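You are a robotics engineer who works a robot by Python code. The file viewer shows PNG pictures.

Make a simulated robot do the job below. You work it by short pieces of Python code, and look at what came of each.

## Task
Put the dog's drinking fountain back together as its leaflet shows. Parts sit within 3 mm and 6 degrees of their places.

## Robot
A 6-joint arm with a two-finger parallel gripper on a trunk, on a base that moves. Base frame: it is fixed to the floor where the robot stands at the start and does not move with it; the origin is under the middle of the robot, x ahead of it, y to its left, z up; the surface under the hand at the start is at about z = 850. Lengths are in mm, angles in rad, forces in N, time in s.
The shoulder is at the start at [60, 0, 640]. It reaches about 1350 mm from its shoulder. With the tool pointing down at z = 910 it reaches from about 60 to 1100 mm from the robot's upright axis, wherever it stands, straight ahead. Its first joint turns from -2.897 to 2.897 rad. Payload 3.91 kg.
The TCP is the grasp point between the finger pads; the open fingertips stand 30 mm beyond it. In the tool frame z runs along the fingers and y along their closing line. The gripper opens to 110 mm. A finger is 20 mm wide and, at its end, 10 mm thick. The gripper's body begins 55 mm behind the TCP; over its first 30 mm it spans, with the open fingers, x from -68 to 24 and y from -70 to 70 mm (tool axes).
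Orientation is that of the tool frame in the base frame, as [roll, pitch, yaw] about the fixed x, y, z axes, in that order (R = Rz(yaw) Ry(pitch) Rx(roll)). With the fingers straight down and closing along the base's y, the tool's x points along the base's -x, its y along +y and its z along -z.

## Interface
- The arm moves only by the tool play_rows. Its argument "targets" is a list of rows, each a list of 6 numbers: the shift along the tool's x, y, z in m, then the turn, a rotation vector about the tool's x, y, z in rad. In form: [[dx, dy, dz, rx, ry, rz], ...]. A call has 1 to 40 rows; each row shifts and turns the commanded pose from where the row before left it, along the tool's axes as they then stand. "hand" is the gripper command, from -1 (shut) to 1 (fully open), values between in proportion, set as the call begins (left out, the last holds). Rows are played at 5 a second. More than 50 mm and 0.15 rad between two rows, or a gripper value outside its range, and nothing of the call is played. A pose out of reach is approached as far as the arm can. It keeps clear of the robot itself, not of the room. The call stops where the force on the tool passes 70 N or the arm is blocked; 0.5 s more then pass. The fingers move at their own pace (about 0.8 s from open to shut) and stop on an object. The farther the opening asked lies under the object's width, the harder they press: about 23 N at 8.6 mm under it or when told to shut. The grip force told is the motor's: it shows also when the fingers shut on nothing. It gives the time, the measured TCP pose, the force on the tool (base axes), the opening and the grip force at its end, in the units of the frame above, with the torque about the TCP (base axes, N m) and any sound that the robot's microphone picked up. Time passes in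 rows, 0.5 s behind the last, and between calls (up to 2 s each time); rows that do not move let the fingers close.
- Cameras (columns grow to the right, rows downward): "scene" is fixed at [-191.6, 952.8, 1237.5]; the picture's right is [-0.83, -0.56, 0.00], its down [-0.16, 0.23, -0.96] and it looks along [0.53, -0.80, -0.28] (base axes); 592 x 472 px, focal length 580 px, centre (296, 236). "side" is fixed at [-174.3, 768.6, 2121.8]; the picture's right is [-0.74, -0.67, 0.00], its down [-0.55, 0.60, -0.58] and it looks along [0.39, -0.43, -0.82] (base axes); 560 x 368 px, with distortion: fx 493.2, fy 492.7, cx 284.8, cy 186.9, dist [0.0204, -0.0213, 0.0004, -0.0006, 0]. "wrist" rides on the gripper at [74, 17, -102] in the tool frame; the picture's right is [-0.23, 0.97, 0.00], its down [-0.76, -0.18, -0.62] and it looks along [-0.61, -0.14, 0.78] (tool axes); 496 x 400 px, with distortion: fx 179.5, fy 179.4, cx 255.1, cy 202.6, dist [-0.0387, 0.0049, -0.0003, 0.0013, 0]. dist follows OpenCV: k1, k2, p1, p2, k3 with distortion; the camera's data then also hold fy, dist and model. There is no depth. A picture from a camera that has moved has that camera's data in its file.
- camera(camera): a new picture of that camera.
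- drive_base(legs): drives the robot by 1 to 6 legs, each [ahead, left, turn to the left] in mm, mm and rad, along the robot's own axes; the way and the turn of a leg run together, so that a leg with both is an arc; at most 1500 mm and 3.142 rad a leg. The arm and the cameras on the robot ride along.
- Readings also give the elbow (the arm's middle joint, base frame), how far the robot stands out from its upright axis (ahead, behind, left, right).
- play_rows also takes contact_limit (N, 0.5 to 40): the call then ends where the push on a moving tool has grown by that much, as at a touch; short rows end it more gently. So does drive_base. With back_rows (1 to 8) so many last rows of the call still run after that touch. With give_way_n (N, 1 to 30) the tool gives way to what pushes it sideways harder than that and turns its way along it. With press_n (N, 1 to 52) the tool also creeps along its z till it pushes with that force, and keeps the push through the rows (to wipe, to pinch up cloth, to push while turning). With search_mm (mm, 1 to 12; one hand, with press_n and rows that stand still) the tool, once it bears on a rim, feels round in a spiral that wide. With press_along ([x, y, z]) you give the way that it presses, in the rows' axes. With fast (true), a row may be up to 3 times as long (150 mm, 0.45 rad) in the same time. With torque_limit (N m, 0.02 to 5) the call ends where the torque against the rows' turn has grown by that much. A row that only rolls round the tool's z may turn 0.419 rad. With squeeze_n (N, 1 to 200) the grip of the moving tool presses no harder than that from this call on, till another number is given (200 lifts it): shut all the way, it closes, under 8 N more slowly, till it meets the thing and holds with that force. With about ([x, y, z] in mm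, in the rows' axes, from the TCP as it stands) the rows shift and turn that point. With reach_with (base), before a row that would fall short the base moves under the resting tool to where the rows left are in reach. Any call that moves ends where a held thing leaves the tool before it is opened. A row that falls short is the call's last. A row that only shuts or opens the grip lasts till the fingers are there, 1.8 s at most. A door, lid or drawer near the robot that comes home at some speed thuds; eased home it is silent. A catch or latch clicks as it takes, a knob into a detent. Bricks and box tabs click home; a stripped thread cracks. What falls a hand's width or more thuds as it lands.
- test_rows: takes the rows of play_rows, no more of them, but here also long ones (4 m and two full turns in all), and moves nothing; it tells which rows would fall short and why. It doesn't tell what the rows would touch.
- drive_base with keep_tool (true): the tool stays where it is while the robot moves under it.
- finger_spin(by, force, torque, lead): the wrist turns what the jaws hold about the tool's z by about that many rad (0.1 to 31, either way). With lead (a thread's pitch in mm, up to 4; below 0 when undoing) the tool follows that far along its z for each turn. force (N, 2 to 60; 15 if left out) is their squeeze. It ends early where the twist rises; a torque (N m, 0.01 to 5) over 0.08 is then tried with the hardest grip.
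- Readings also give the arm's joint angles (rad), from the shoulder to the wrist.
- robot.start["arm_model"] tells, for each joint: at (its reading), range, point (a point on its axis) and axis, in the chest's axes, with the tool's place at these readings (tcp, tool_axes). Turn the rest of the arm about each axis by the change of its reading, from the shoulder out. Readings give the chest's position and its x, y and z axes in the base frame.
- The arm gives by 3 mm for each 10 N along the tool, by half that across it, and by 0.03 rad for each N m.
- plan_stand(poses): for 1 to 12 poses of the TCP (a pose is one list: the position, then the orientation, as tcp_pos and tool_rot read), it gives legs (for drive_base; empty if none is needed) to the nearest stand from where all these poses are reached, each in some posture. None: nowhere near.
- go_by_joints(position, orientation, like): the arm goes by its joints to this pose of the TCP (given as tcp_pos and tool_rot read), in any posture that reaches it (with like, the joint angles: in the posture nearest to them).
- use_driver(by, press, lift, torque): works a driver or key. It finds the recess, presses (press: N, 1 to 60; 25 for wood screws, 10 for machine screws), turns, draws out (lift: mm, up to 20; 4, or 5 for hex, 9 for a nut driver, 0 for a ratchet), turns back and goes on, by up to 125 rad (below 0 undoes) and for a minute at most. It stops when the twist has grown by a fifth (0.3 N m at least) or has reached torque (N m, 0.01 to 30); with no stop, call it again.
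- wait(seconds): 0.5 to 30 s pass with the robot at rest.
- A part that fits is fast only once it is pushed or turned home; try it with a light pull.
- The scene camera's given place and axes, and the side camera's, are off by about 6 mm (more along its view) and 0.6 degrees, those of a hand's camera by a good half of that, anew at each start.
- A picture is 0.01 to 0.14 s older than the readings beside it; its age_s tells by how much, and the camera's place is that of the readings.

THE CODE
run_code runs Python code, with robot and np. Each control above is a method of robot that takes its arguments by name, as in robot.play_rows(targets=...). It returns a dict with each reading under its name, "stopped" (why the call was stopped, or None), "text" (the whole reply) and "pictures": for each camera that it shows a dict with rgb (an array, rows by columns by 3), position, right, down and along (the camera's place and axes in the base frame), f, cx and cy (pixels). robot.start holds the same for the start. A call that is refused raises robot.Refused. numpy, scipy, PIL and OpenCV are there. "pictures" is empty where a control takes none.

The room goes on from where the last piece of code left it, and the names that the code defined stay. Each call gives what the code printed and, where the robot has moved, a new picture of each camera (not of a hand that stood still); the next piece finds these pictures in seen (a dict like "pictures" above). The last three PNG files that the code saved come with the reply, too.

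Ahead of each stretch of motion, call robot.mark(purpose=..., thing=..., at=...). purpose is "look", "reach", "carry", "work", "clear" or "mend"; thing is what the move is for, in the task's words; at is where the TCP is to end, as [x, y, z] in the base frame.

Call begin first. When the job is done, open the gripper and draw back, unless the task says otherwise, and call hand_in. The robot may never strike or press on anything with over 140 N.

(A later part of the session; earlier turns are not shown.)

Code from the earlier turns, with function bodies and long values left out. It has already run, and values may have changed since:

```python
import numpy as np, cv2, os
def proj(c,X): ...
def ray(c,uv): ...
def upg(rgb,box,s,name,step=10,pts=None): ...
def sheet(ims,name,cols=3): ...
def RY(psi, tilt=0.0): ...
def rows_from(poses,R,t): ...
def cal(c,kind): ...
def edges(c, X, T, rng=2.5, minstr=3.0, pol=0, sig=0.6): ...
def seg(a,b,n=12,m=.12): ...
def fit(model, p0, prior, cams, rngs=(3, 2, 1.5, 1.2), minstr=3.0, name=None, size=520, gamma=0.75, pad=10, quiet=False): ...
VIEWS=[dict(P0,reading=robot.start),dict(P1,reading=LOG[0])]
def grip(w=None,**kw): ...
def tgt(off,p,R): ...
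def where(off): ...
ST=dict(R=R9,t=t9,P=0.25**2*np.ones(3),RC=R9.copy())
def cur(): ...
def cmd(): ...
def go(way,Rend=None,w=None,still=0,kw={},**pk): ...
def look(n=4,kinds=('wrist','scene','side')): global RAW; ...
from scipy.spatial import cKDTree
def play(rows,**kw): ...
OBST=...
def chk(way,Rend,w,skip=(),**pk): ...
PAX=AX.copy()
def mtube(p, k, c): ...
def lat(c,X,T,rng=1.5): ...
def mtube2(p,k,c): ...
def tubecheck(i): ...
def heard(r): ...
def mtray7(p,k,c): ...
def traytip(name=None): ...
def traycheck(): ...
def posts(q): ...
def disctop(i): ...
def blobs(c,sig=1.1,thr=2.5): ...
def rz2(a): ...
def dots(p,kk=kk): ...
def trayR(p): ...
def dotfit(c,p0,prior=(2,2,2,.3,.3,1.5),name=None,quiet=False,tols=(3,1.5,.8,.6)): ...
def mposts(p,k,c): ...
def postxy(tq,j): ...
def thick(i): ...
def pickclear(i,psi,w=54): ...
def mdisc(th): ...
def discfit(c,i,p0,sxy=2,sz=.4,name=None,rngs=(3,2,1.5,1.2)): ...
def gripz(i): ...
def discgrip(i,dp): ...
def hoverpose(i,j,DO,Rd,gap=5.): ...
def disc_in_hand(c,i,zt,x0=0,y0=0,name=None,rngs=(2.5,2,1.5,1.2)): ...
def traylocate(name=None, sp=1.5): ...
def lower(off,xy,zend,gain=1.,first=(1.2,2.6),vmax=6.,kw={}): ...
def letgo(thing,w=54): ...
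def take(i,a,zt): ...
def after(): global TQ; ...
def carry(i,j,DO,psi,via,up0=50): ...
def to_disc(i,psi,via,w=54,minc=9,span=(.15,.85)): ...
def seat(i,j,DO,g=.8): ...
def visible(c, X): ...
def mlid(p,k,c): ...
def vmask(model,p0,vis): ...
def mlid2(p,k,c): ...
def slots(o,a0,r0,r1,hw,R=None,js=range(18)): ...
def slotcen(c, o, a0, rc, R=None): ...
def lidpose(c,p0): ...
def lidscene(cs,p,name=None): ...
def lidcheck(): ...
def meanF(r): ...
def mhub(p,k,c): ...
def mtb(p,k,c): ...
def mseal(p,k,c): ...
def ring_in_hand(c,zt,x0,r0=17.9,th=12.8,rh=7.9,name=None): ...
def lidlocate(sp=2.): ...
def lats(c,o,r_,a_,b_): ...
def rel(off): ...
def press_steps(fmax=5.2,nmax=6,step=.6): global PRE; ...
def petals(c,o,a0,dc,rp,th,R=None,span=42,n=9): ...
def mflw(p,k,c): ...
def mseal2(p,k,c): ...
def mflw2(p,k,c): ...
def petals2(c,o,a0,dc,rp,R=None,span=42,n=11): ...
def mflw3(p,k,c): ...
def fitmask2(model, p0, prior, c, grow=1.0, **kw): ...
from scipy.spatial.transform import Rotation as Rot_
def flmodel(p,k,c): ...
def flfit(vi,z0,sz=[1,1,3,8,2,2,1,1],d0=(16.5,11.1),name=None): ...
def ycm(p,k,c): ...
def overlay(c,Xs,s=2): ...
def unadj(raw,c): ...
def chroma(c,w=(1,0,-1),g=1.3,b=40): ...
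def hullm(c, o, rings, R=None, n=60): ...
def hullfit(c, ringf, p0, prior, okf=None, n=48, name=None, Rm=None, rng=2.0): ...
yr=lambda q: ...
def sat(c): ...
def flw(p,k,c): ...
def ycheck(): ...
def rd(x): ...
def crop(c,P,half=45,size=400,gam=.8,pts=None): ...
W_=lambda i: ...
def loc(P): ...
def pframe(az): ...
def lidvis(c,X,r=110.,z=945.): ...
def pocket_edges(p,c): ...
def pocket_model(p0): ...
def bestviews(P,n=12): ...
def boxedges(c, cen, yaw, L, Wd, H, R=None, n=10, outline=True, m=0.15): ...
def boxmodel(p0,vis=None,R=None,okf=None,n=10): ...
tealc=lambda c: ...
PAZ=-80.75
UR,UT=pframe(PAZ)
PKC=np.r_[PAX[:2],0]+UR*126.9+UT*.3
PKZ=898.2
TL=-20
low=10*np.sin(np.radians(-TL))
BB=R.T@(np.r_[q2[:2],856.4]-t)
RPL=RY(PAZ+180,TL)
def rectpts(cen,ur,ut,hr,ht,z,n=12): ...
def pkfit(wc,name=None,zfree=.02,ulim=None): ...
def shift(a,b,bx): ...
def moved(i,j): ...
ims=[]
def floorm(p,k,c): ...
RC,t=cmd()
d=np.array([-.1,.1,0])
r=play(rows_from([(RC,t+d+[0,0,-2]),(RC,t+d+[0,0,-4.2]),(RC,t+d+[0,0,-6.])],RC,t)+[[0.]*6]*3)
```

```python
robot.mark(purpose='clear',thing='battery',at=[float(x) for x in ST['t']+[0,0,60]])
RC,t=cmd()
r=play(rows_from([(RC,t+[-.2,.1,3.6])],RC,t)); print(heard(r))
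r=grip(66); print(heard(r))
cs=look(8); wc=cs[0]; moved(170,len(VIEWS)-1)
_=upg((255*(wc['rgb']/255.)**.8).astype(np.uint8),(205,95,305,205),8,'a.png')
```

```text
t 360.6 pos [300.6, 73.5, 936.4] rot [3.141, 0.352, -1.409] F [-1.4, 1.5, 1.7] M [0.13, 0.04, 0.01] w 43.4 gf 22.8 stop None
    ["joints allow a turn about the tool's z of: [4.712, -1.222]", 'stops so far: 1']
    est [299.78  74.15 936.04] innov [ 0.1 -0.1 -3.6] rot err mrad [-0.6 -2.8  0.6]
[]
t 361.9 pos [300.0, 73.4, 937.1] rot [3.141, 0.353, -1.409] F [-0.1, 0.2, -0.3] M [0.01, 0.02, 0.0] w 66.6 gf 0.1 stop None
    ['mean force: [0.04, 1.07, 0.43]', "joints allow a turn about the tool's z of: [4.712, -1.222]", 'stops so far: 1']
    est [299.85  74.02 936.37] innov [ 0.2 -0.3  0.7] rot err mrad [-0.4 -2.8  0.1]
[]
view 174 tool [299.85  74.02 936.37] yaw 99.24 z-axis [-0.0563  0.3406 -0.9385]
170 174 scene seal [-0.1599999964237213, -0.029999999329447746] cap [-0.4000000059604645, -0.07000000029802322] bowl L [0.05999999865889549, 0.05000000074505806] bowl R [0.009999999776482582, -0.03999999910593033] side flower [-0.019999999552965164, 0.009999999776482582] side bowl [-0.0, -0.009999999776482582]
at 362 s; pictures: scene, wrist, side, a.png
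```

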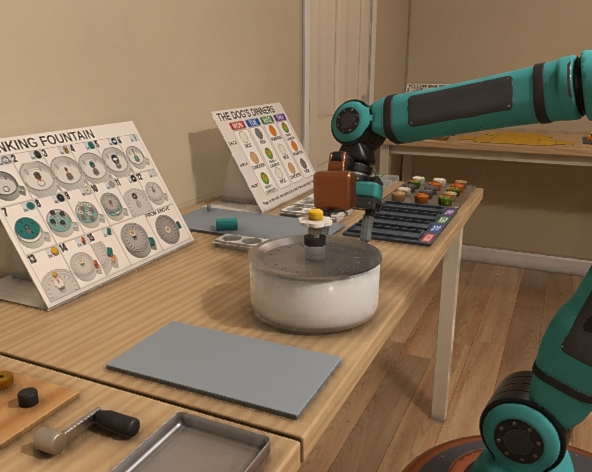

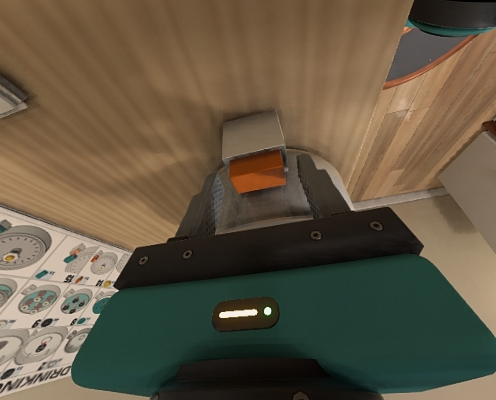

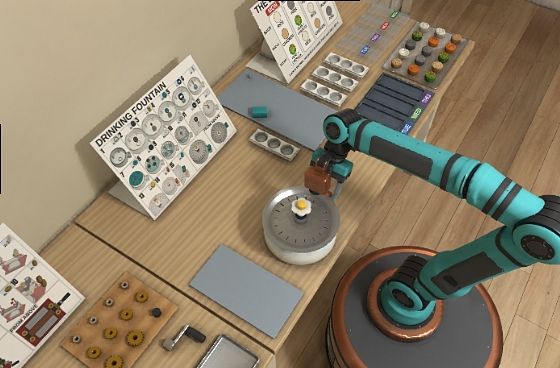

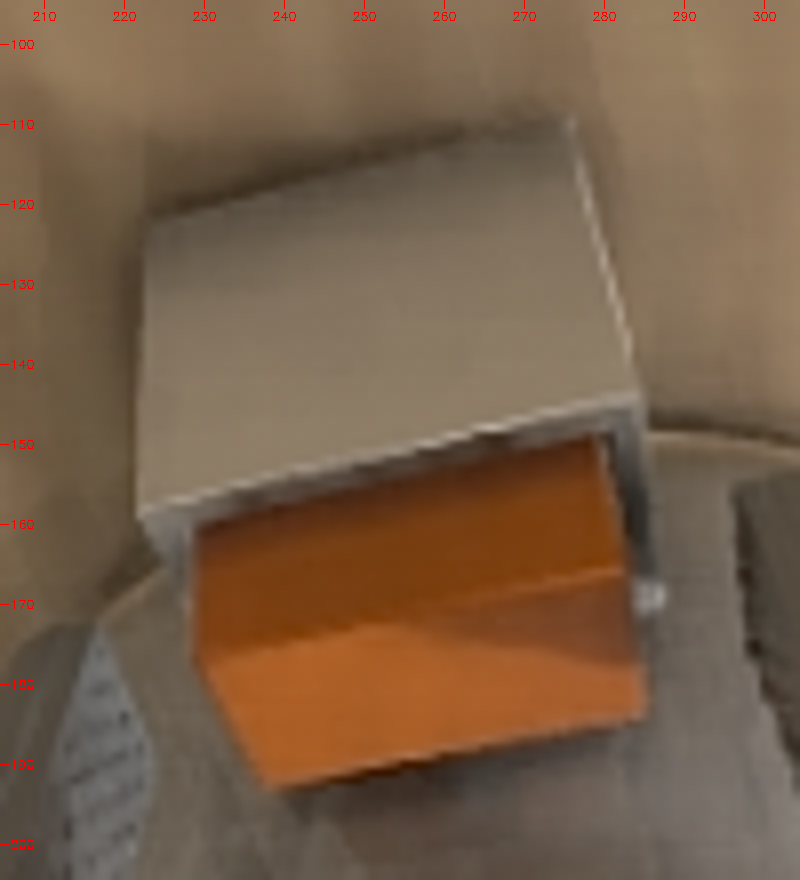

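```python
VBAT=len(VIEWS)-1; BATP=where(BB); print(loc(BATP))
del OBST['battery']
OBST['pocket']=np.vstack([rectpts(PKC,UR,UT,16,26,z) for z in (855,870,885,898)]+[rectpts(PKC,UR,UT,12,22,z) for z in (907,916.5)])
TR={k:cKDTree(v) for k,v in OBST.items()}
RTP=RY(132.5,TL); TCC=np.array([693.9,-54.3]); ztip=856.4+5.5+low
TOFF=np.array([0,0,30-(871.-ztip)/abs(RTP[2,2])]); TT=tgt(TOFF,np.r_[TCC,871.],RTP); preT=TT+[0,0,30]; print(TOFF,TT)
RC,t=cmd()
way=[t+UR*12+[0,0,50],t+UR*40+UT*110+[0,0,55],preT+[-30,5,45],preT]
chk(way,RTP,66,rot_span=(.2,.85))
robot.mark(purpose='reach',thing='teal battery cap',at=[float(x) for x in TT])
```

```text
[125.61  -1.43 856.76]
[ 0.          0.         23.95568461] [699.43533128 -60.34075408 893.51098006]
14 rows; every row is in reach {'bowl': (17, 'fing', [300, 72, 947]), 'flower': (19, 'fing', [304, 67, 963]), 'pocket': (9, 'fing', [300, 72, 947]), 'tube': (50, 'housing', [300, 72, 947]), 'dinner': (55, 'cam', [699, -60, 924])}
at 362 s; pictures: scene, wrist, side
```

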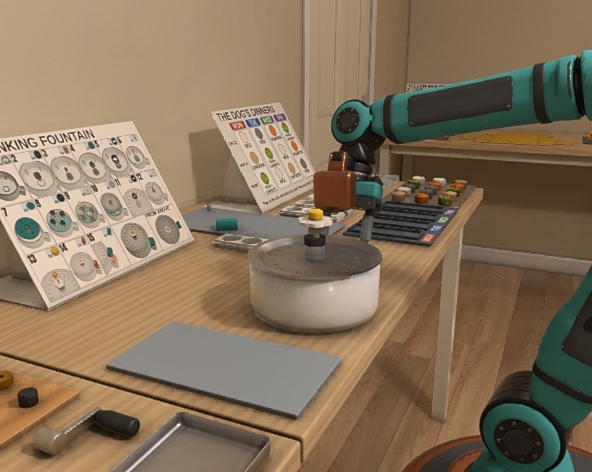

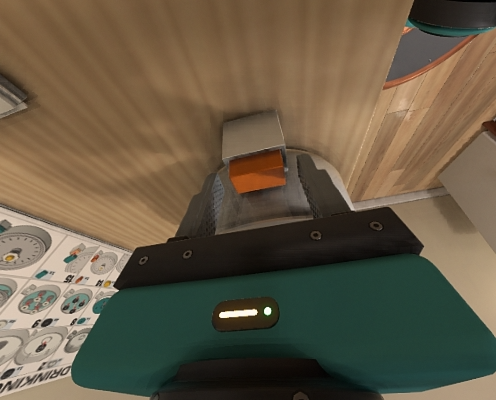

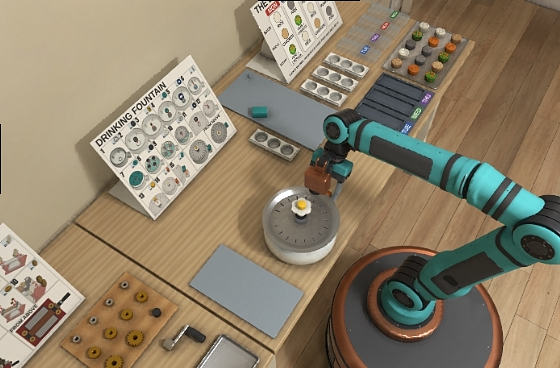

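```python
r=go(way,RTP,rot_span=(.2,.85)); print(heard(r))
cs=look(8)
p0=[693.9,-54.3,856.8,42.5,52,31.5,21.6]
q=fitmask2(boxmodel(p0),p0,[3,3,.05,3,1,1,.5],cs[0],rngs=(4,3,2,1.5),name='a.png',size=700)
qc=fitmask2(boxmodel(p0),p0,[3,3,.05,3,1,1,.5],tealc(cs[0]),rngs=(4,3,2,1.5),name='b.png',size=700)
```

```text
t 365.4 pos [700.5, -58.7, 922.6] rot [-3.139, 0.343, -0.83] F [0.1, 0.2, 0.1] M [0.0, 0.0, -0.05] w 66.6 gf 0.0 stop None
    ["joints allow a turn about the tool's z of: [5.411, -0.524]", 'stops so far: 1']
    est [700.16 -59.5  923.28] innov [ 0.8  0.9 -0.2] rot err mrad [1.1 5.1 2.4]
[]
view 175 tool [700.16 -59.5  923.28] yaw 132.35 z-axis [-0.227   0.2493 -0.9414]
fit [693.7, -56.76, 856.8, 43.08, 49.61, 28.11, 24.9] sd [0.25, 0.35, 0.05, 0.45, 0.23, 0.56, 0.58] n 64 med 0.09
fit [693.7, -56.76, 856.8, 43.08, 49.61, 28.11, 24.9] sd [0.25, 0.35, 0.05, 0.45, 0.23, 0.56, 0.58] n 64 med 0.09
at 365 s; pictures: scene, wrist, side, a.png, b.png
```

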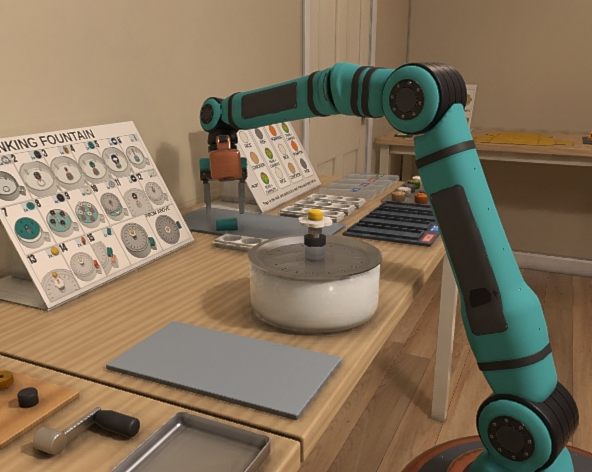

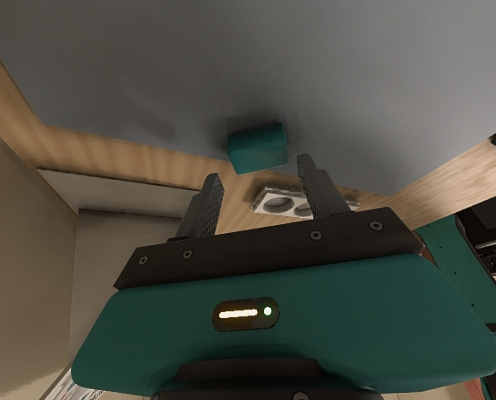

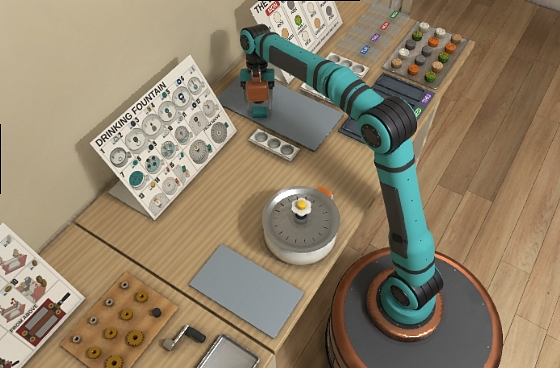

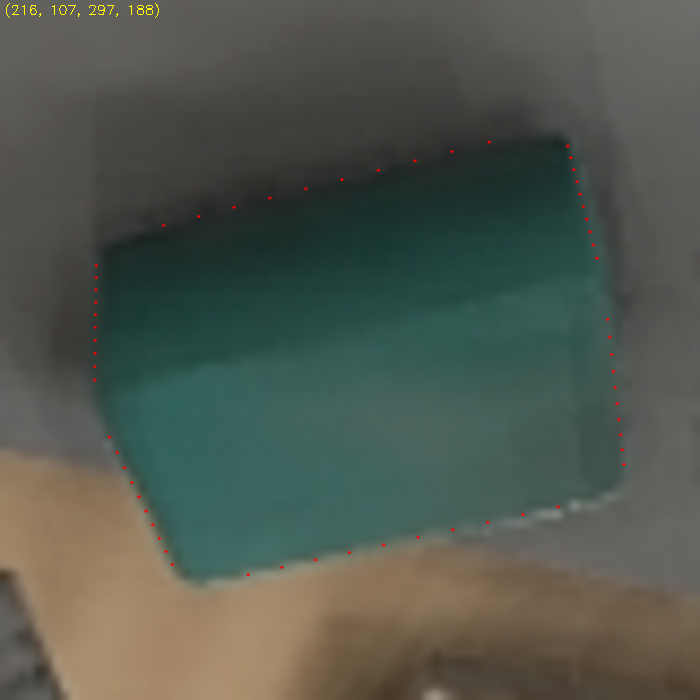

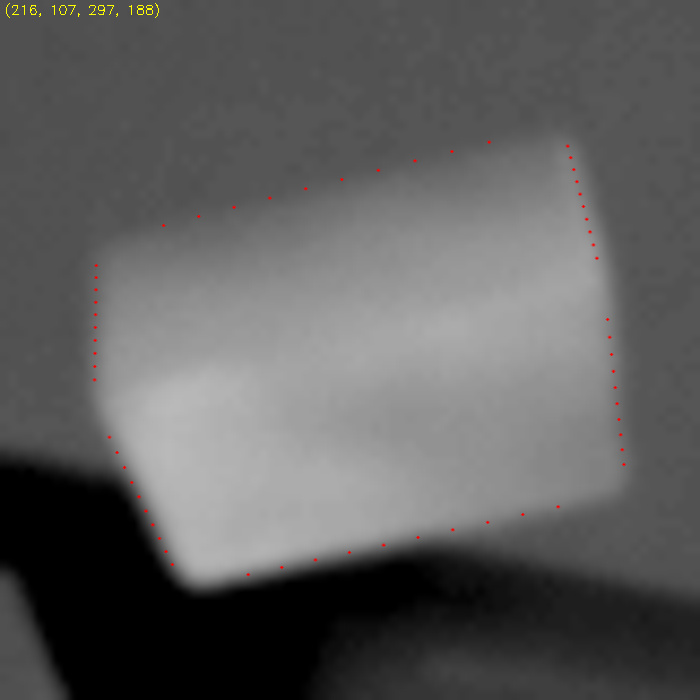

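```python
for i in (175,157,156,148,147,1):
    p0=[693.9,-55,856.4,42.8,50.5,30.5,22]
    if i==1: p0[:2]=[696,-56]
    fit(boxmodel(p0,[i]),p0,[3,3,.05,3,2,2,2],[W_(i)],rngs=(3,2,1.5))
for k in ('scene','side'):
    c=cal(VIEWS[167][k],k); fit(boxmodel(p0,n=5),[695,-56,856.4,42.8,50.5,30.5,22],[3,3,.05,1,2,2,2],[c],rngs=(2,1.5,1.2),name=k+'.png')
```

```text
fit [693.52, -56.51, 856.4, 43.08, 49.74, 28.13, 25.01] sd [0.25, 0.34, 0.05, 0.45, 0.22, 0.56, 0.58] n 64 med 0.09
fit [692.84, -54.59, 856.4, 42.89, 51.18, 32.52, 21.32] sd [0.31, 0.89, 0.05, 0.49, 0.64, 1.74, 1.26] n 49 med 0.14
fit [693.6, -55.75, 856.4, 43.62, 50.66, 33.75, 20.93] sd [0.8, 0.86, 0.05, 0.49, 1.92, 1.36, 1.23] n 45 med 0.09
fit [693.16, -54.35, 856.4, 42.55, 50.95, 30.93, 22.65] sd [0.63, 0.55, 0.05, 0.38, 1.62, 0.3, 0.93] n 67 med 0.11
fit [692.99, -55.48, 856.4, 42.59, 51.15, 30.8, 22.43] sd [0.67, 0.59, 0.05, 0.48, 1.74, 0.34, 1.11] n 67 med 0.11
fit [696.43, -55.79, 856.4, 42.42, 51.33, 31.21, 21.72] sd [0.2, 0.31, 0.05, 0.45, 0.6, 0.27, 0.72] n 64 med 0.11
fit [696.64, -57.29, 856.4, 42.6, 50.42, 30.1, 21.52] sd [1.15, 1.31, 0.05, 0.82, 0.44, 2.01, 0.8] n 37 med 0.08
fit [693.87, -55.92, 856.4, 42.7, 48.07, 31.16, 22.35] sd [0.68, 0.64, 0.05, 0.82, 0.66, 1.58, 1.57] n 35 med 0.05
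at 365 s; pictures: scene.png, side.png
```

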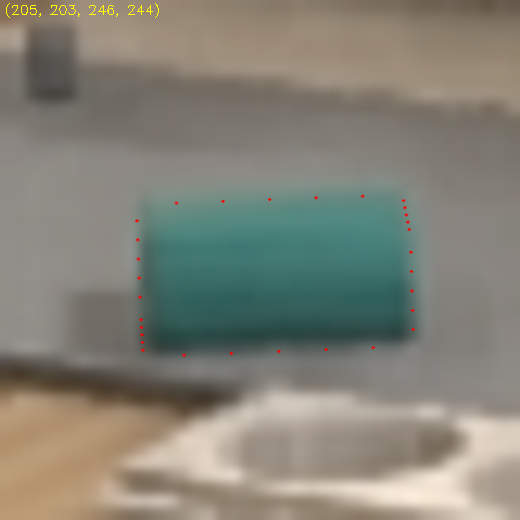

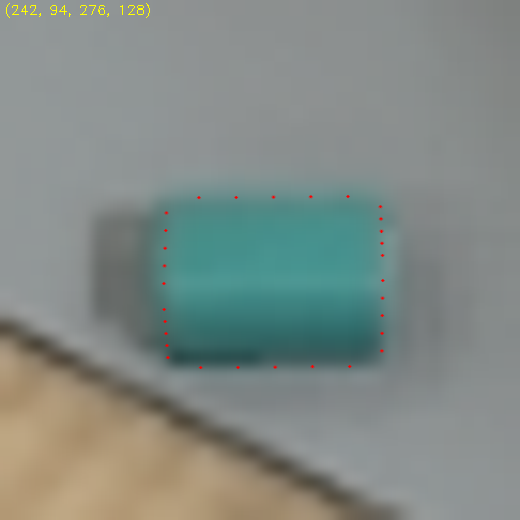

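```python
def chroma(c,w=(1,0,-1),g=1.3,b=40):
    c={k:v for k,v in c.items() if not isinstance(k,tuple)}; im=c['rgb'].astype(float)@np.array(w,float); im=np.clip(im*g+b,0,255).astype(np.uint8); c['rgb']=np.dstack([im]*3); return c
p0=[693.5,-55.5,856.4,43,50.6,30.6,21.8]
q=fitmask2(boxmodel(p0),p0,[3,3,.05,3,.1,.1,.1],cs[0],rngs=(3,2,1.5))
qc=fitmask2(boxmodel(p0),p0,[3,3,.05,3,.1,.1,.1],tealc(cs[0]),rngs=(3,2,1.5))
TCC=(q[:2]+qc[:2])/2; RTP=RY(90+42.8,TL); TT=tgt(TOFF,np.r_[TCC,871.],RTP); RC,t=cmd(); dd=TT-t; print(dd)
poses=[(RTP,t+dd*[.6,.6,.25]),(RTP,t+dd*[1,1,.6]),(RTP,t+dd*[1,1,.88]),(RTP,TT)]
r=play(rows_from(poses,RC,t)); print(heard(r))
cs=look(8); p0[:2]=TCC
q=fitmask2(boxmodel(p0),p0,[3,3,.05,3,.1,.1,.1],cs[0],rngs=(3,2,1.5),name='a.png',size=700)
qc=fitmask2(boxmodel(p0),p0,[3,3,.05,3,.1,.1,.1],tealc(cs[0]),rngs=(3,2,1.5),name='b.png',size=700)
R,t=cur(); print('in tool',np.round(R.T@(np.r_[q[:2],871]-t),2),TOFF)
```

```text
fit [692.8, -55.39, 856.4, 43.26, 50.57, 30.58, 22.74] sd [0.15, 0.2, 0.05, 0.46, 0.1, 0.11, 0.25] n 65 med 0.16
fit [691.94, -54.8, 856.4, 41.93, 50.9, 30.59, 22.32] sd [0.13, 0.18, 0.05, 0.41, 0.15, 0.1, 0.28] n 67 med 0.12
[ -2.2288903   -1.60620105 -29.77279756]
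t 366.6 pos [698.1, -61.2, 893.3] rot [-3.14, 0.345, -0.822] F [-0.5, 0.0, -1.2] M [-0.02, -0.01, 0.05] w 66.6 gf 0.0 stop None
    ["joints allow a turn about the tool's z of: [5.411, -0.524]", 'stops so far: 1']
    est [697.28 -61.47 893.75] innov [-1.1 -0.6  0.4] rot err mrad [ 0.5  3.6 -1.1]
[]
view 176 tool [697.28 -61.47 893.75] yaw 132.85 z-axis [-0.2297  0.2488 -0.9409]
fit [691.45, -54.7, 856.4, 41.21, 50.92, 30.58, 22.65] sd [0.13, 0.17, 0.05, 0.52, 0.17, 0.11, 0.22] n 64 med 0.14
fit [690.85, -54.09, 856.4, 42.25, 51.19, 30.61, 22.42] sd [0.13, 0.19, 0.05, 0.37, 0.15, 0.1, 0.2] n 66 med 0.12
in tool [-0.69 -0.31 24.43] [ 0.          0.         23.95568461]
at 367 s; pictures: scene, wrist, side, a.png, b.png
```

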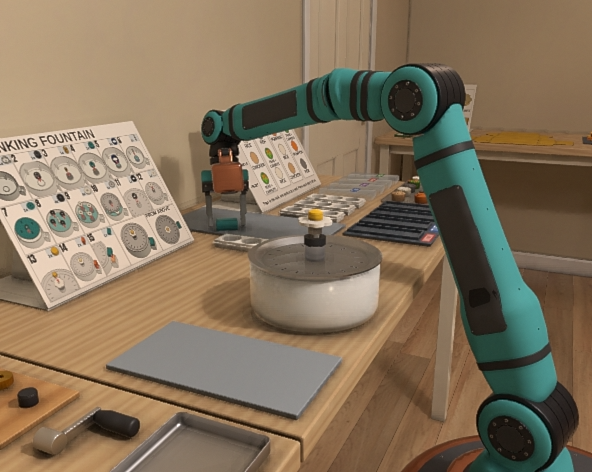

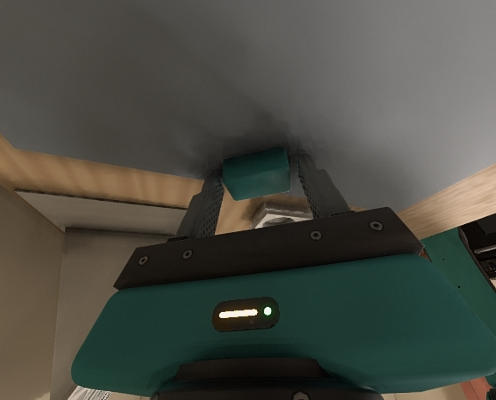

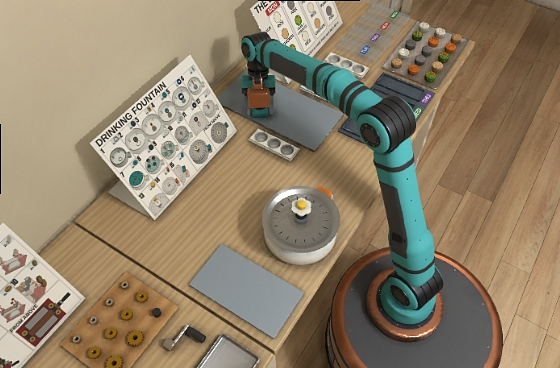

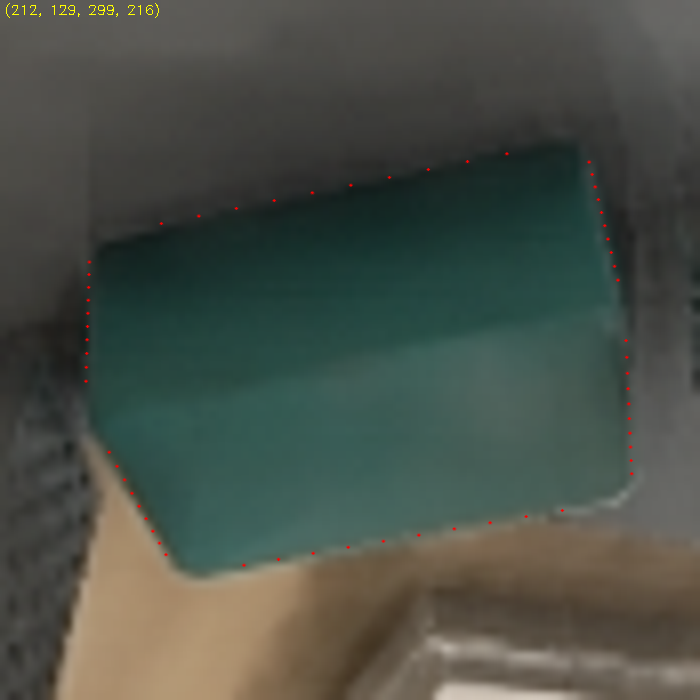

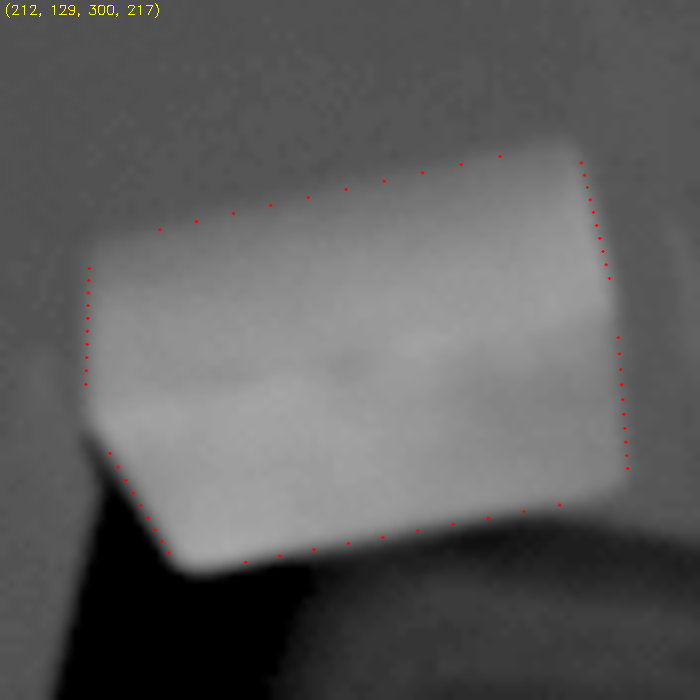

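```python
r=grip(None,squeeze_n=200); print(heard(r))
cs=look(8,kinds=('wrist',)); R,t=cur(); VT0=len(VIEWS)-1
p0=[691.4,-54.5,856.4,42.8,50.9,30.6,22.3]
q=fitmask2(boxmodel(p0),p0,[3,3,.05,1,.1,.1,.1],cs[0],rngs=(3,2,1.5))
TBo=R.T@(np.r_[q[:2],856.4]-t); TBo[1]=0; TRo=R.T@Rot_.from_euler('z',42.8,degrees=True).as_matrix(); print(TBo)
hov=tgt(TBo,np.r_[BATP[:2],926.]+UR*1.2+[-.8,0,0],RPL); print(hov)
RC,t=cmd()
way=[t+[0,0,60],hov+UR*40+UT*60+[0,0,30],hov+UR*9+[0,0,12],hov]
chk(way,RPL,51,rot_span=(.1,.75))
robot.mark(purpose='carry',thing='teal battery cap',at=[float(x) for x in tgt(TBo,np.r_[BATP[:2],898.],RPL)])
r=go(way,RPL,rot_span=(.1,.75)); print(heard(r))
cs=look(8); print(loc(where(TBo)))
_=upg((255*(cs[0]['rgb']/255.)**.8).astype(np.uint8),(205,85,305,205),8,'a.png')
```

```text
t 367.5 pos [698.1, -61.0, 893.3] rot [-3.14, 0.345, -0.822] F [0.0, 0.0, 1.1] M [-0.01, -0.01, 0.01] w 50.8 gf 22.9 stop None
    ['mean force: [-0.06, -0.08, 0.89]', "joints allow a turn about the tool's z of: [5.411, -0.524]", 'stops so far: 1']
    est [697.11 -61.49 893.8 ] innov [-0.4 -0.   0.1] rot err mrad [ 0.4  2.6 -0.9]
[]
view 177 tool [697.11 -61.49 893.8 ] yaw 132.85 z-axis [-0.2299  0.249  -0.9408]
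fit [690.59, -55.15, 856.4, 42.91, 50.9, 30.62, 22.66] sd [0.18, 0.2, 0.05, 0.63, 0.1, 0.11, 0.23] n 36 med 0.09
[ 4.13011541  0.         38.25986582]
[299.12246303  73.03069186 963.36509625]
14 rows; every row is in reach {'dinner': (50, 'cam', [697, -61, 905]), 'pocket': (15, 'fing', [299, 73, 963]), 'flower': (11, 'fing', [299, 73, 963]), 'bowl': (14, 'fing', [299, 73, 963]), 'tube': (57, 'housing', [299, 73, 963])}
t 370.8 pos [300.2, 73.6, 962.7] rot [-3.138, 0.346, -1.404] F [0.0, -0.6, 0.6] M [0.0, 0.02, -0.03] w 50.8 gf 23.2 stop None
    ["joints allow a turn about the tool's z of: [4.712, -1.222]", 'stops so far: 1']
    est [299.19  72.74 962.47] innov [ 0.1 -0.3 -0.9] rot err mrad [ 0.6  3.2 -4.5]
[]
view 178 tool [299.19  72.74 962.47] yaw 99.48 z-axis [-0.0539  0.3347 -0.9408]
[127.1   -2.15 925.08]
at 371 s; pictures: scene, wrist, side, a.png
```

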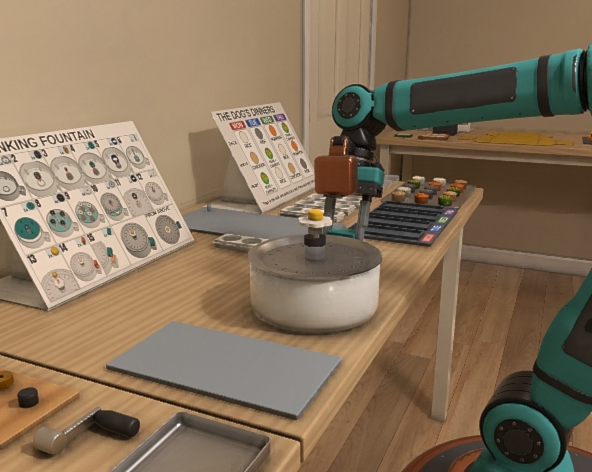

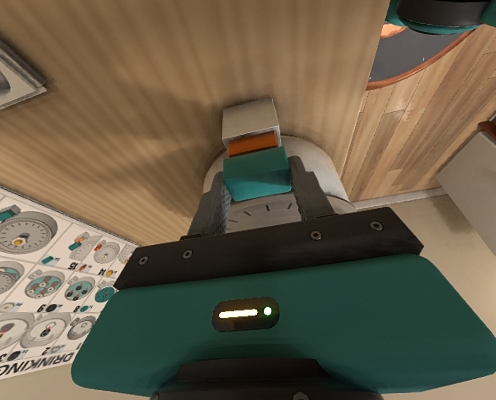

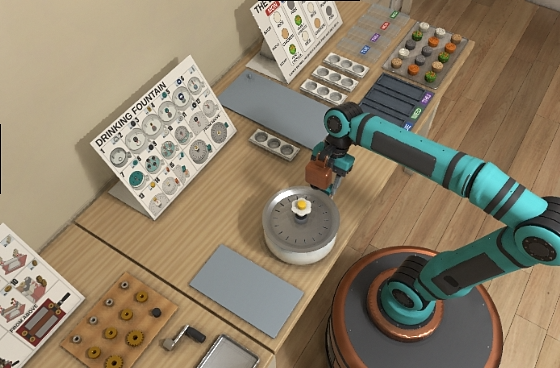

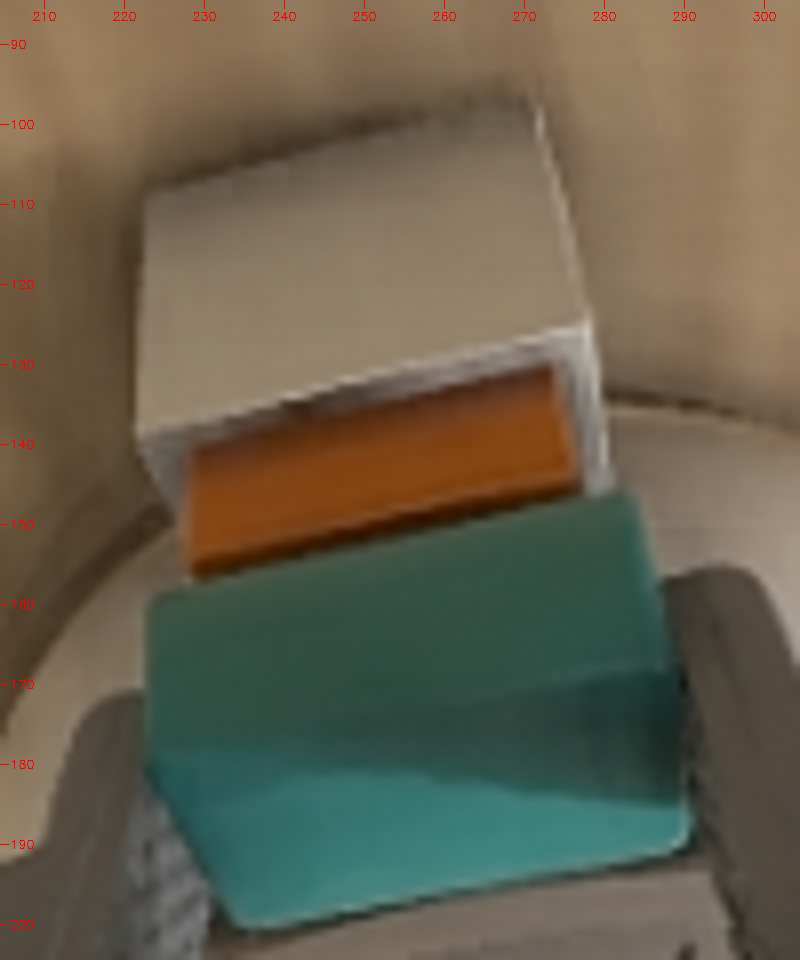

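```python
def batfit(c,name=None,z=916.6,top=True):
    def m(p,k,cc):
        ur,ut=pframe(PAZ+p[2]); O=PKC+UR*p[0]+UT*p[1]; P=lambda r_,t_,z_:O+ur*r_+ut*t_+[0,0,z_]; h=22+p[3]
        return [seg(P(12,h,902),P(12,h,z-1),8,.05),seg(P(12,-h,902),P(12,-h,z-1),8,.05),seg(P(12,h,z),P(12,-h,z),16,.08)]
    return fit(m,[-1.3,-1.7,0,0],[2,2,1,1],[c],rngs=(2,1.5,1.2),name=name,size=600)
def capfit(c,e,name=None,zs=.02):
    def m(p,k,cc):
        ur,ut=pframe(PAZ+p[2]); O=PKC+UR*p[0]+UT*p[1]; z=e[2]+p[4]; P=lambda r_,t_,z_:O+ur*r_+ut*t_+[0,0,z_]; h=25.5+p[3]; w=15.5+p[3]
        return [seg(P(w,h,z+1),P(w,h,z+12),6,.05),seg(P(w,-h,z+1),P(w,-h,z+9),5,.05),seg(P(w,h,z),P(w,-h,z),16,.08),seg(P(-w,h,z+22),P(-w,-h,z+22),14,.12)]
    l=loc(e)-[126.9,.3,0]
    return fit(m,[l[0],l[1],0,0,0],[2,2,1,1,zs],[c],rngs=(2,1.5,1.2),name=name,size=600)
print('battery at release',loc(BATP)-[126.9,.3,0]); b0=batfit(W_(VBAT),z=BATP[2]+60,name='c.png')
wc=cs[0]; b1=batfit(wc,'a.png',z=BATP[2]+60); pk=pkfit(wc); pk0=pkfit(W_(VBAT))
e=where(TBo); print('cap model',loc(e)-[126.9,.3,0]); c1=capfit(wc,e,'b.png'); c2=capfit(wc,e,zs=2)
```

```text
battery at release [ -1.29  -1.73 856.76]
fit [-2.01, -1.7, -0.6, -0.06] sd [0.14, 0.12, 0.58, 0.09] n 34 med 0.1
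fit [-1.02, -2.25, -0.26, 0.11] sd [0.11, 0.12, 0.52, 0.1] n 36 med 0.09
fit [-0.74, -1.39, 0.0, 0.35, 0.44] sd [0.12, 0.09, 0.02, 0.42, 0.06] n 68 med 0.17
fit [-2.1, -1.1, 0.0, 0.34, -0.03] sd [0.1, 0.09, 0.02, 0.32, 0.05] n 75 med 0.15
cap model [  0.2   -2.45 925.08]
fit [-0.63, -3.05, 0.06, 0.63, 0.0] sd [0.11, 0.19, 0.38, 0.1, 0.02] n 41 med 0.11
fit [12.77, -3.79, 0.07, -2.66, 11.23] sd [2.67, 0.32, 0.43, 0.58, 2.26] n 46 med 0.13
at 371 s; pictures: c.png, a.png, b.png
```

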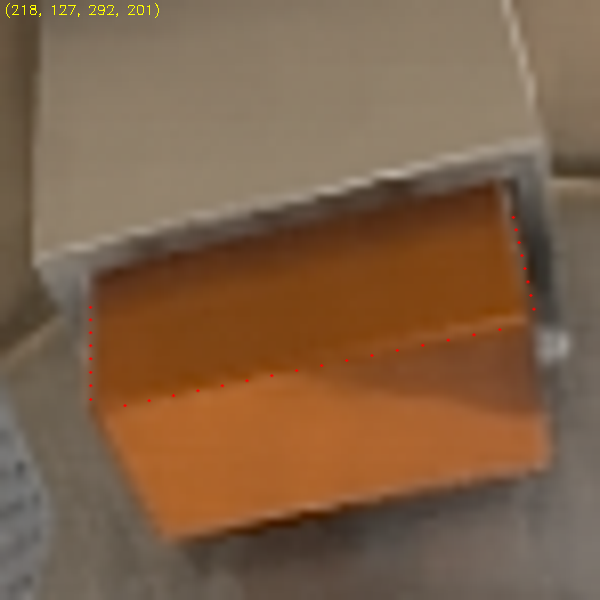

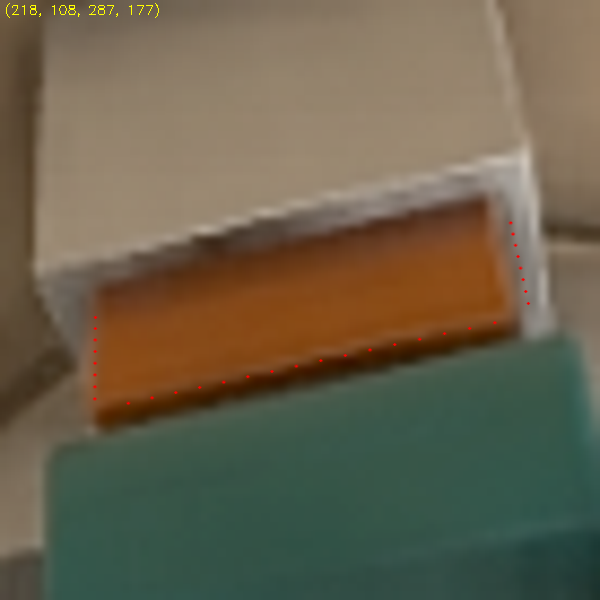

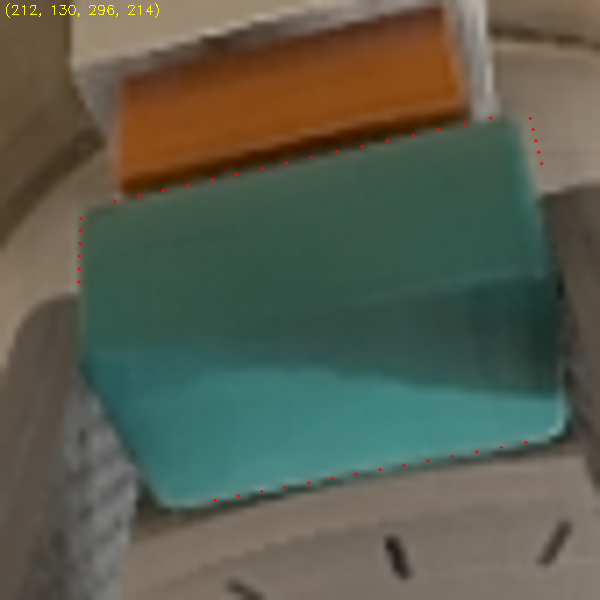

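```python
def side_px(c,ch,a,b,n=8):
    # signed offset (mm) of the colour edge from the model line a-b
    X,T=seg(a,b,n,.05); uv,nn,ok,st=edges(ch,X,T,3.5,3.); u=proj(c,X); g=proj(c,X+UT*.1)-u
    d=(((uv-u)*nn).sum(1)/((g*nn).sum(1)*10))[ok]; return round(float(np.median(d)),2)
def rad_px(c,ch,a,b,n=14):
    X,T=seg(a,b,n,.12); uv,nn,ok,st=edges(ch,X,T,2.,3.); u=proj(c,X); g=proj(c,X+UR*.1)-u
    d=(((uv-u)*nn).sum(1)/((g*nn).sum(1)*10))[ok]; return round(float(np.median(d)),2),round(float(np.polyfit(np.arange(len(d)),d,1)[0]*len(d)),2)
def report(i,cap=True):
    c=W_(i); Rt,tt=VIEWS[i]['tool']; O=PKC+UR*(-1.3)+UT*(-1.7); P=lambda r_,t_,z_:O+UR*r_+UT*t_+[0,0,z_]; zb=BATP[2]+60
    print(i,'battery sides',[side_px(c,chroma(c),P(12,s*22,903),P(12,s*22,zb-2)) for s in (1,-1)],'top edge',rad_px(c,c,P(12,22,zb),P(12,-22,zb)),'pocket edge',rad_px(c,c,P(16,26,PKZ),P(16,-26,PKZ)))
    if cap:
        e=Rt@TBo+tt; Q=lambda r_,t_,z_:e+UR*r_+UT*t_+[0,0,z_]
        print('   cap model',np.round([(e-O)@UR,(e-O)@UT,e[2]],2),'sides',[side_px(c,tealc(c),Q(15.5,s*25.5,1.5),Q(15.5,s*25.5,9)) for s in (1,-1)],'low edge',rad_px(c,tealc(c),Q(15.5,25.5,0),Q(15.5,-25.5,0)),rad_px(c,c,Q(15.5,25.5,0),Q(15.5,-25.5,0)),'far edge',rad_px(c,tealc(c),Q(-15.5,25.5,22),Q(-15.5,-25.5,22)),rad_px(c,c,Q(-15.5,25.5,22),Q(-15.5,-25.5,22)))
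report(VBAT,False); report(178)
```

```text
174 battery sides [-0.26, 0.19] top edge (-0.68, -0.14) pocket edge (-0.96, 0.18)
178 battery sides [0.42, 0.43] top edge (0.29, -0.18) pocket edge (-0.36, -0.17)
   cap model [  1.5   -0.75 925.08] sides [-0.05, 0.06] low edge (-0.14, 0.26) (-0.13, -0.08) far edge (-1.67, 0.11) (-1.48, 0.1)
at 371 s; pictures: none, as the robot has not moved
```

```python
RC,t=cmd(); d=UR*(-.55)+UT*1.05
zs=[2.5,5,7,8.7,10.5,13,16,19]
r=play(rows_from([(RC,t+d*min(1,(i+1)/1.6)+[0,0,-z]) for i,z in enumerate(zs)],RC,t),contact_limit=5); print(heard(r),loc(where(TBo)))
cs=look(8)
_=upg((255*(cs[0]['rgb']/255.)**.8).astype(np.uint8),(205,85,305,205),8,'a.png')
```

```text
t 372.8 pos [301.3, 74.0, 943.7] rot [-3.141, 0.351, -1.407] F [0.1, 2.1, -0.2] M [0.1, 0.03, -0.04] w 50.8 gf 22.9 stop None
    ["joints allow a turn about the tool's z of: [4.712, -1.222]", 'stops so far: 1']
    est [300.2   73.54 943.75] innov [0.1 0.2 0.5] rot err mrad [ 0.1 -1.4 -1.4]
[] [126.31  -1.06 906.39]
view 179 tool [300.2   73.54 943.75] yaw 99.35 z-axis [-0.055   0.3386 -0.9393]
at 373 s; pictures: scene, wrist, side, a.png
```

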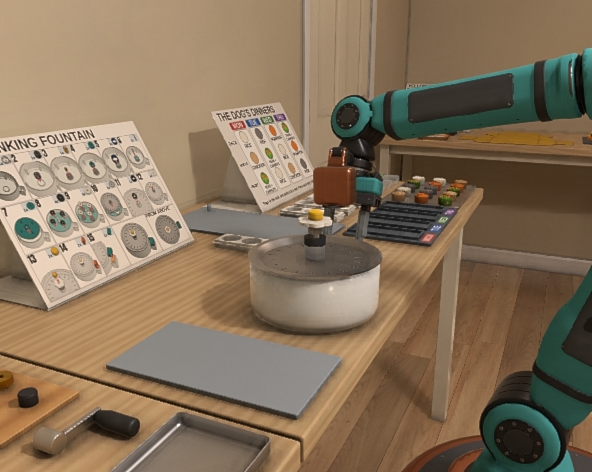

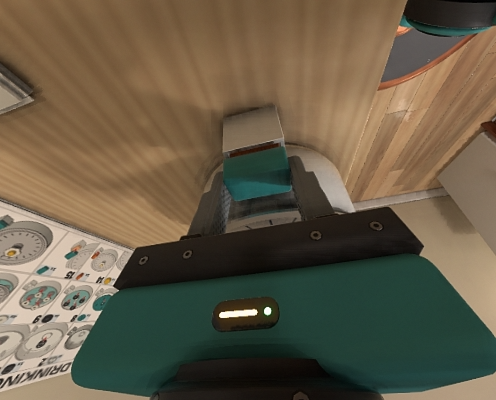

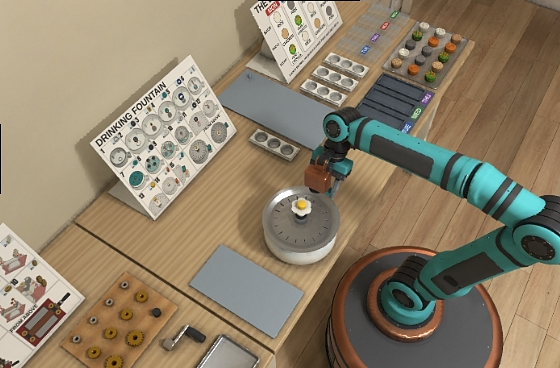

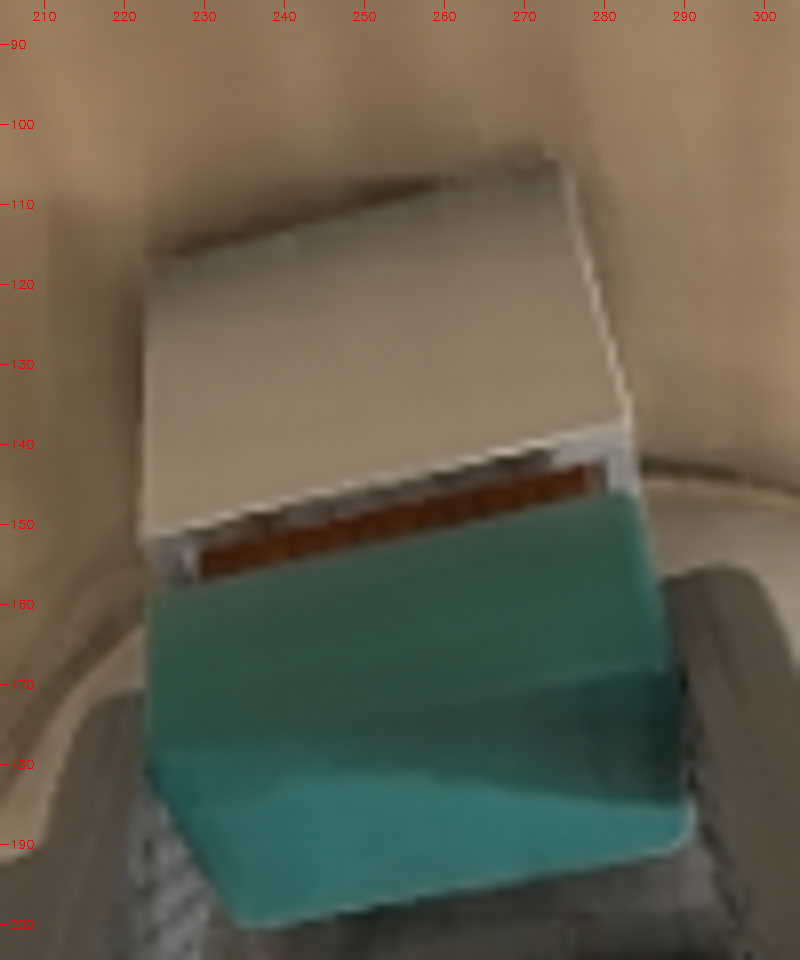

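```python
robot.mark(purpose='work',thing='teal battery cap',at=[float(x) for x in tgt(TBo,np.r_[BATP[:2],898.],RPL)])
RC,t=cmd(); d=UR*(-.4)
r=play(rows_from([(RC,t+d+[0,0,-z]) for z in (2.5,5.5,7.8,9.3)],RC,t)+[[0.]*6]*3); print(heard(r),loc(where(TBo)),meanF(r))
PRE=0
r=press_steps(fmax=10.,nmax=4,step=.9); print(PRE,loc(where(TBo)))
cs=look(8)
_=upg((255*(cs[0]['rgb']/255.)**.8).astype(np.uint8),(205,95,305,210),8,'a.png')
```

```text
t 374.2 pos [300.8, 74.7, 935.7] rot [-3.141, 0.347, -1.407] F [-1.3, 5.7, 5.6] M [0.02, 0.09, -0.01] w 50.8 gf 22.6 stop None
    ['mean force: [-1.58, 4.13, 4.6]', "joints allow a turn about the tool's z of: [4.712, -1.222]", 'heard: snap', 'stops so far: 1']
    est [299.95  74.39 935.15] innov [-0.4  0.9  1.4] rot err mrad [-0.3  1.1 -1.6]
    loaded: z 935.82
['heard: snap'] [125.53  -1.18 898.44] [-1.58  4.13  4.6 ]
end ['heard: snap'] [-1.58  4.13  4.6 ]
0 [125.53  -1.18 898.44]
view 180 tool [299.95  74.39 935.82] yaw 99.37 z-axis [-0.055   0.3362 -0.9402]
at 374 s; pictures: scene, wrist, side, a.png
```

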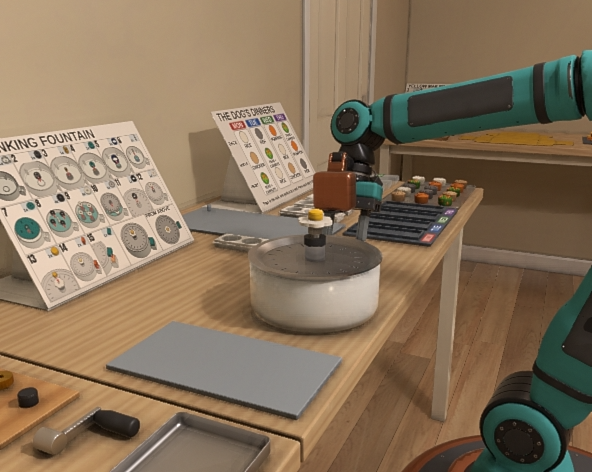

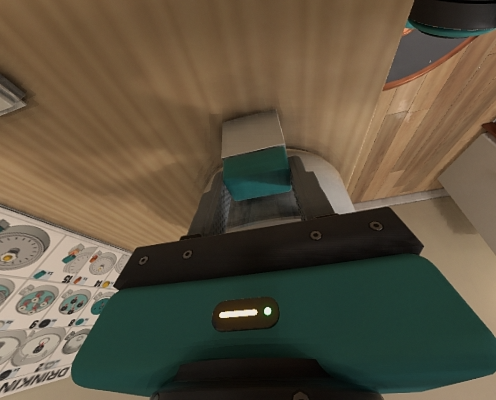

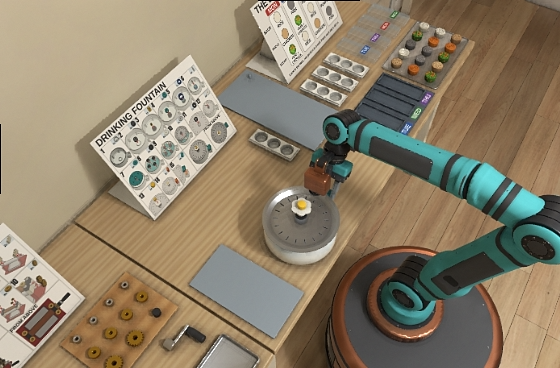

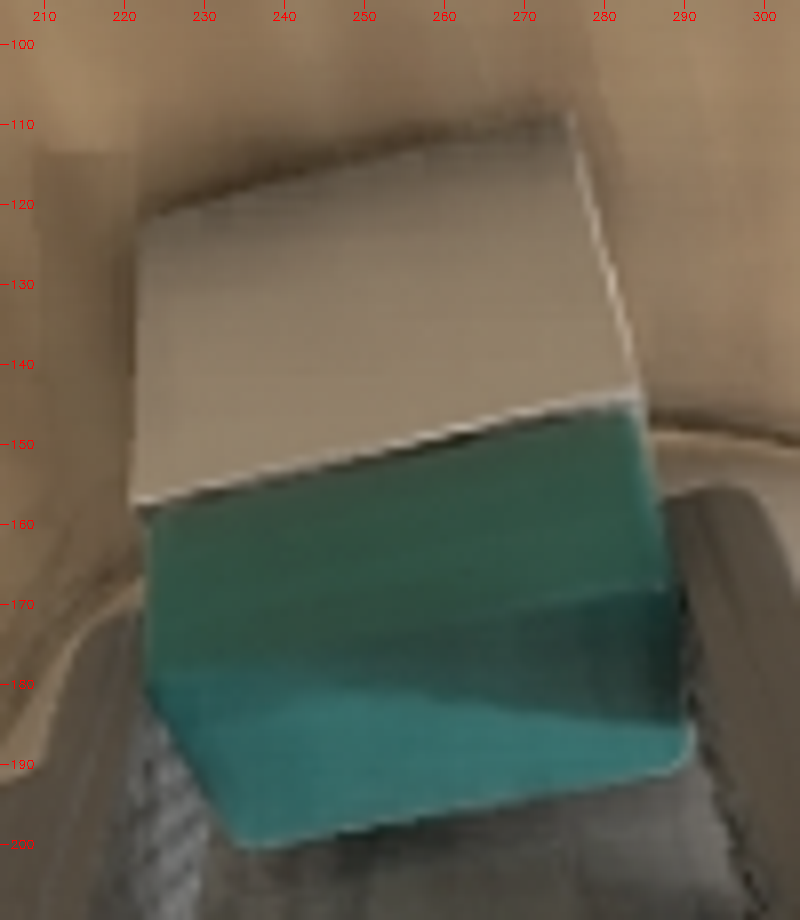

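```python
ST['t'][2]-=1.3
RC,t=cmd(); END=t+UR*85+UT*10+[0,0,125]
robot.mark(purpose='clear',thing='teal battery cap',at=[float(x) for x in END])
r=grip(76); print(heard(r))
OBST['pocket']=np.vstack([rectpts(PKC,UR,UT,16,26,z) for z in (855,870,885,898,910,921)])
RC,t=cmd(); way=[t+UR*14+[0,0,45],END]
chk(way,RPL,76)
r=go(way,RPL,w=110); print(heard(r))
cs=look(8); moved(167,len(VIEWS)-1)
```

```text
t 375.6 pos [299.8, 73.9, 934.8] rot [-3.14, 0.348, -1.408] F [-0.7, 0.0, 0.2] M [-0.01, 0.01, -0.01] w 75.7 gf 0.1 stop None
    ['mean force: [-0.49, 1.23, 0.0]', "joints allow a turn about the tool's z of: [4.712, -1.222]", 'stops so far: 1']
    est [300.01  74.46 935.45] innov [0.1 0.1 0.9] rot err mrad [-1.   1.4 -0.6]
[]
6 rows; every row is in reach {'bowl': (19, 'fing', [301, 71, 946]), 'flower': (21, 'fing', [301, 71, 946]), 'pocket': (11, 'fing', [301, 68, 954]), 'tube': (49, 'housing', [301, 71, 946])}
t 377.4 pos [324.6, -8.2, 1057.6] rot [3.141, 0.348, -1.408] F [-0.1, 0.2, 0.5] M [0.02, -0.01, 0.02] w 109.7 gf 0.1 stop None
    ["joints allow a turn about the tool's z of: [4.887, -1.047]", 'stops so far: 1']
    est [ 323.87   -8.32 1058.28] innov [ 0.5 -0.5 -1.5] rot err mrad [-2.1  0.5 -0.4]
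[]
view 181 tool [ 323.87   -8.32 1058.28] yaw 99.31 z-axis [-0.057   0.3368 -0.9399]
167 181 scene seal [0.009999999776482582, 0.05000000074505806] cap [-0.18000000715255737, -0.05000000074505806] bowl L [-0.03999999910593033, -0.11999999731779099] bowl R [-0.20999999344348907, 0.11999999731779099] side flower [0.019999999552965164, -0.05999999865889549] side bowl [0.019999999552965164, -0.029999999329447746]
at 377 s; pictures: scene, wrist, side
```

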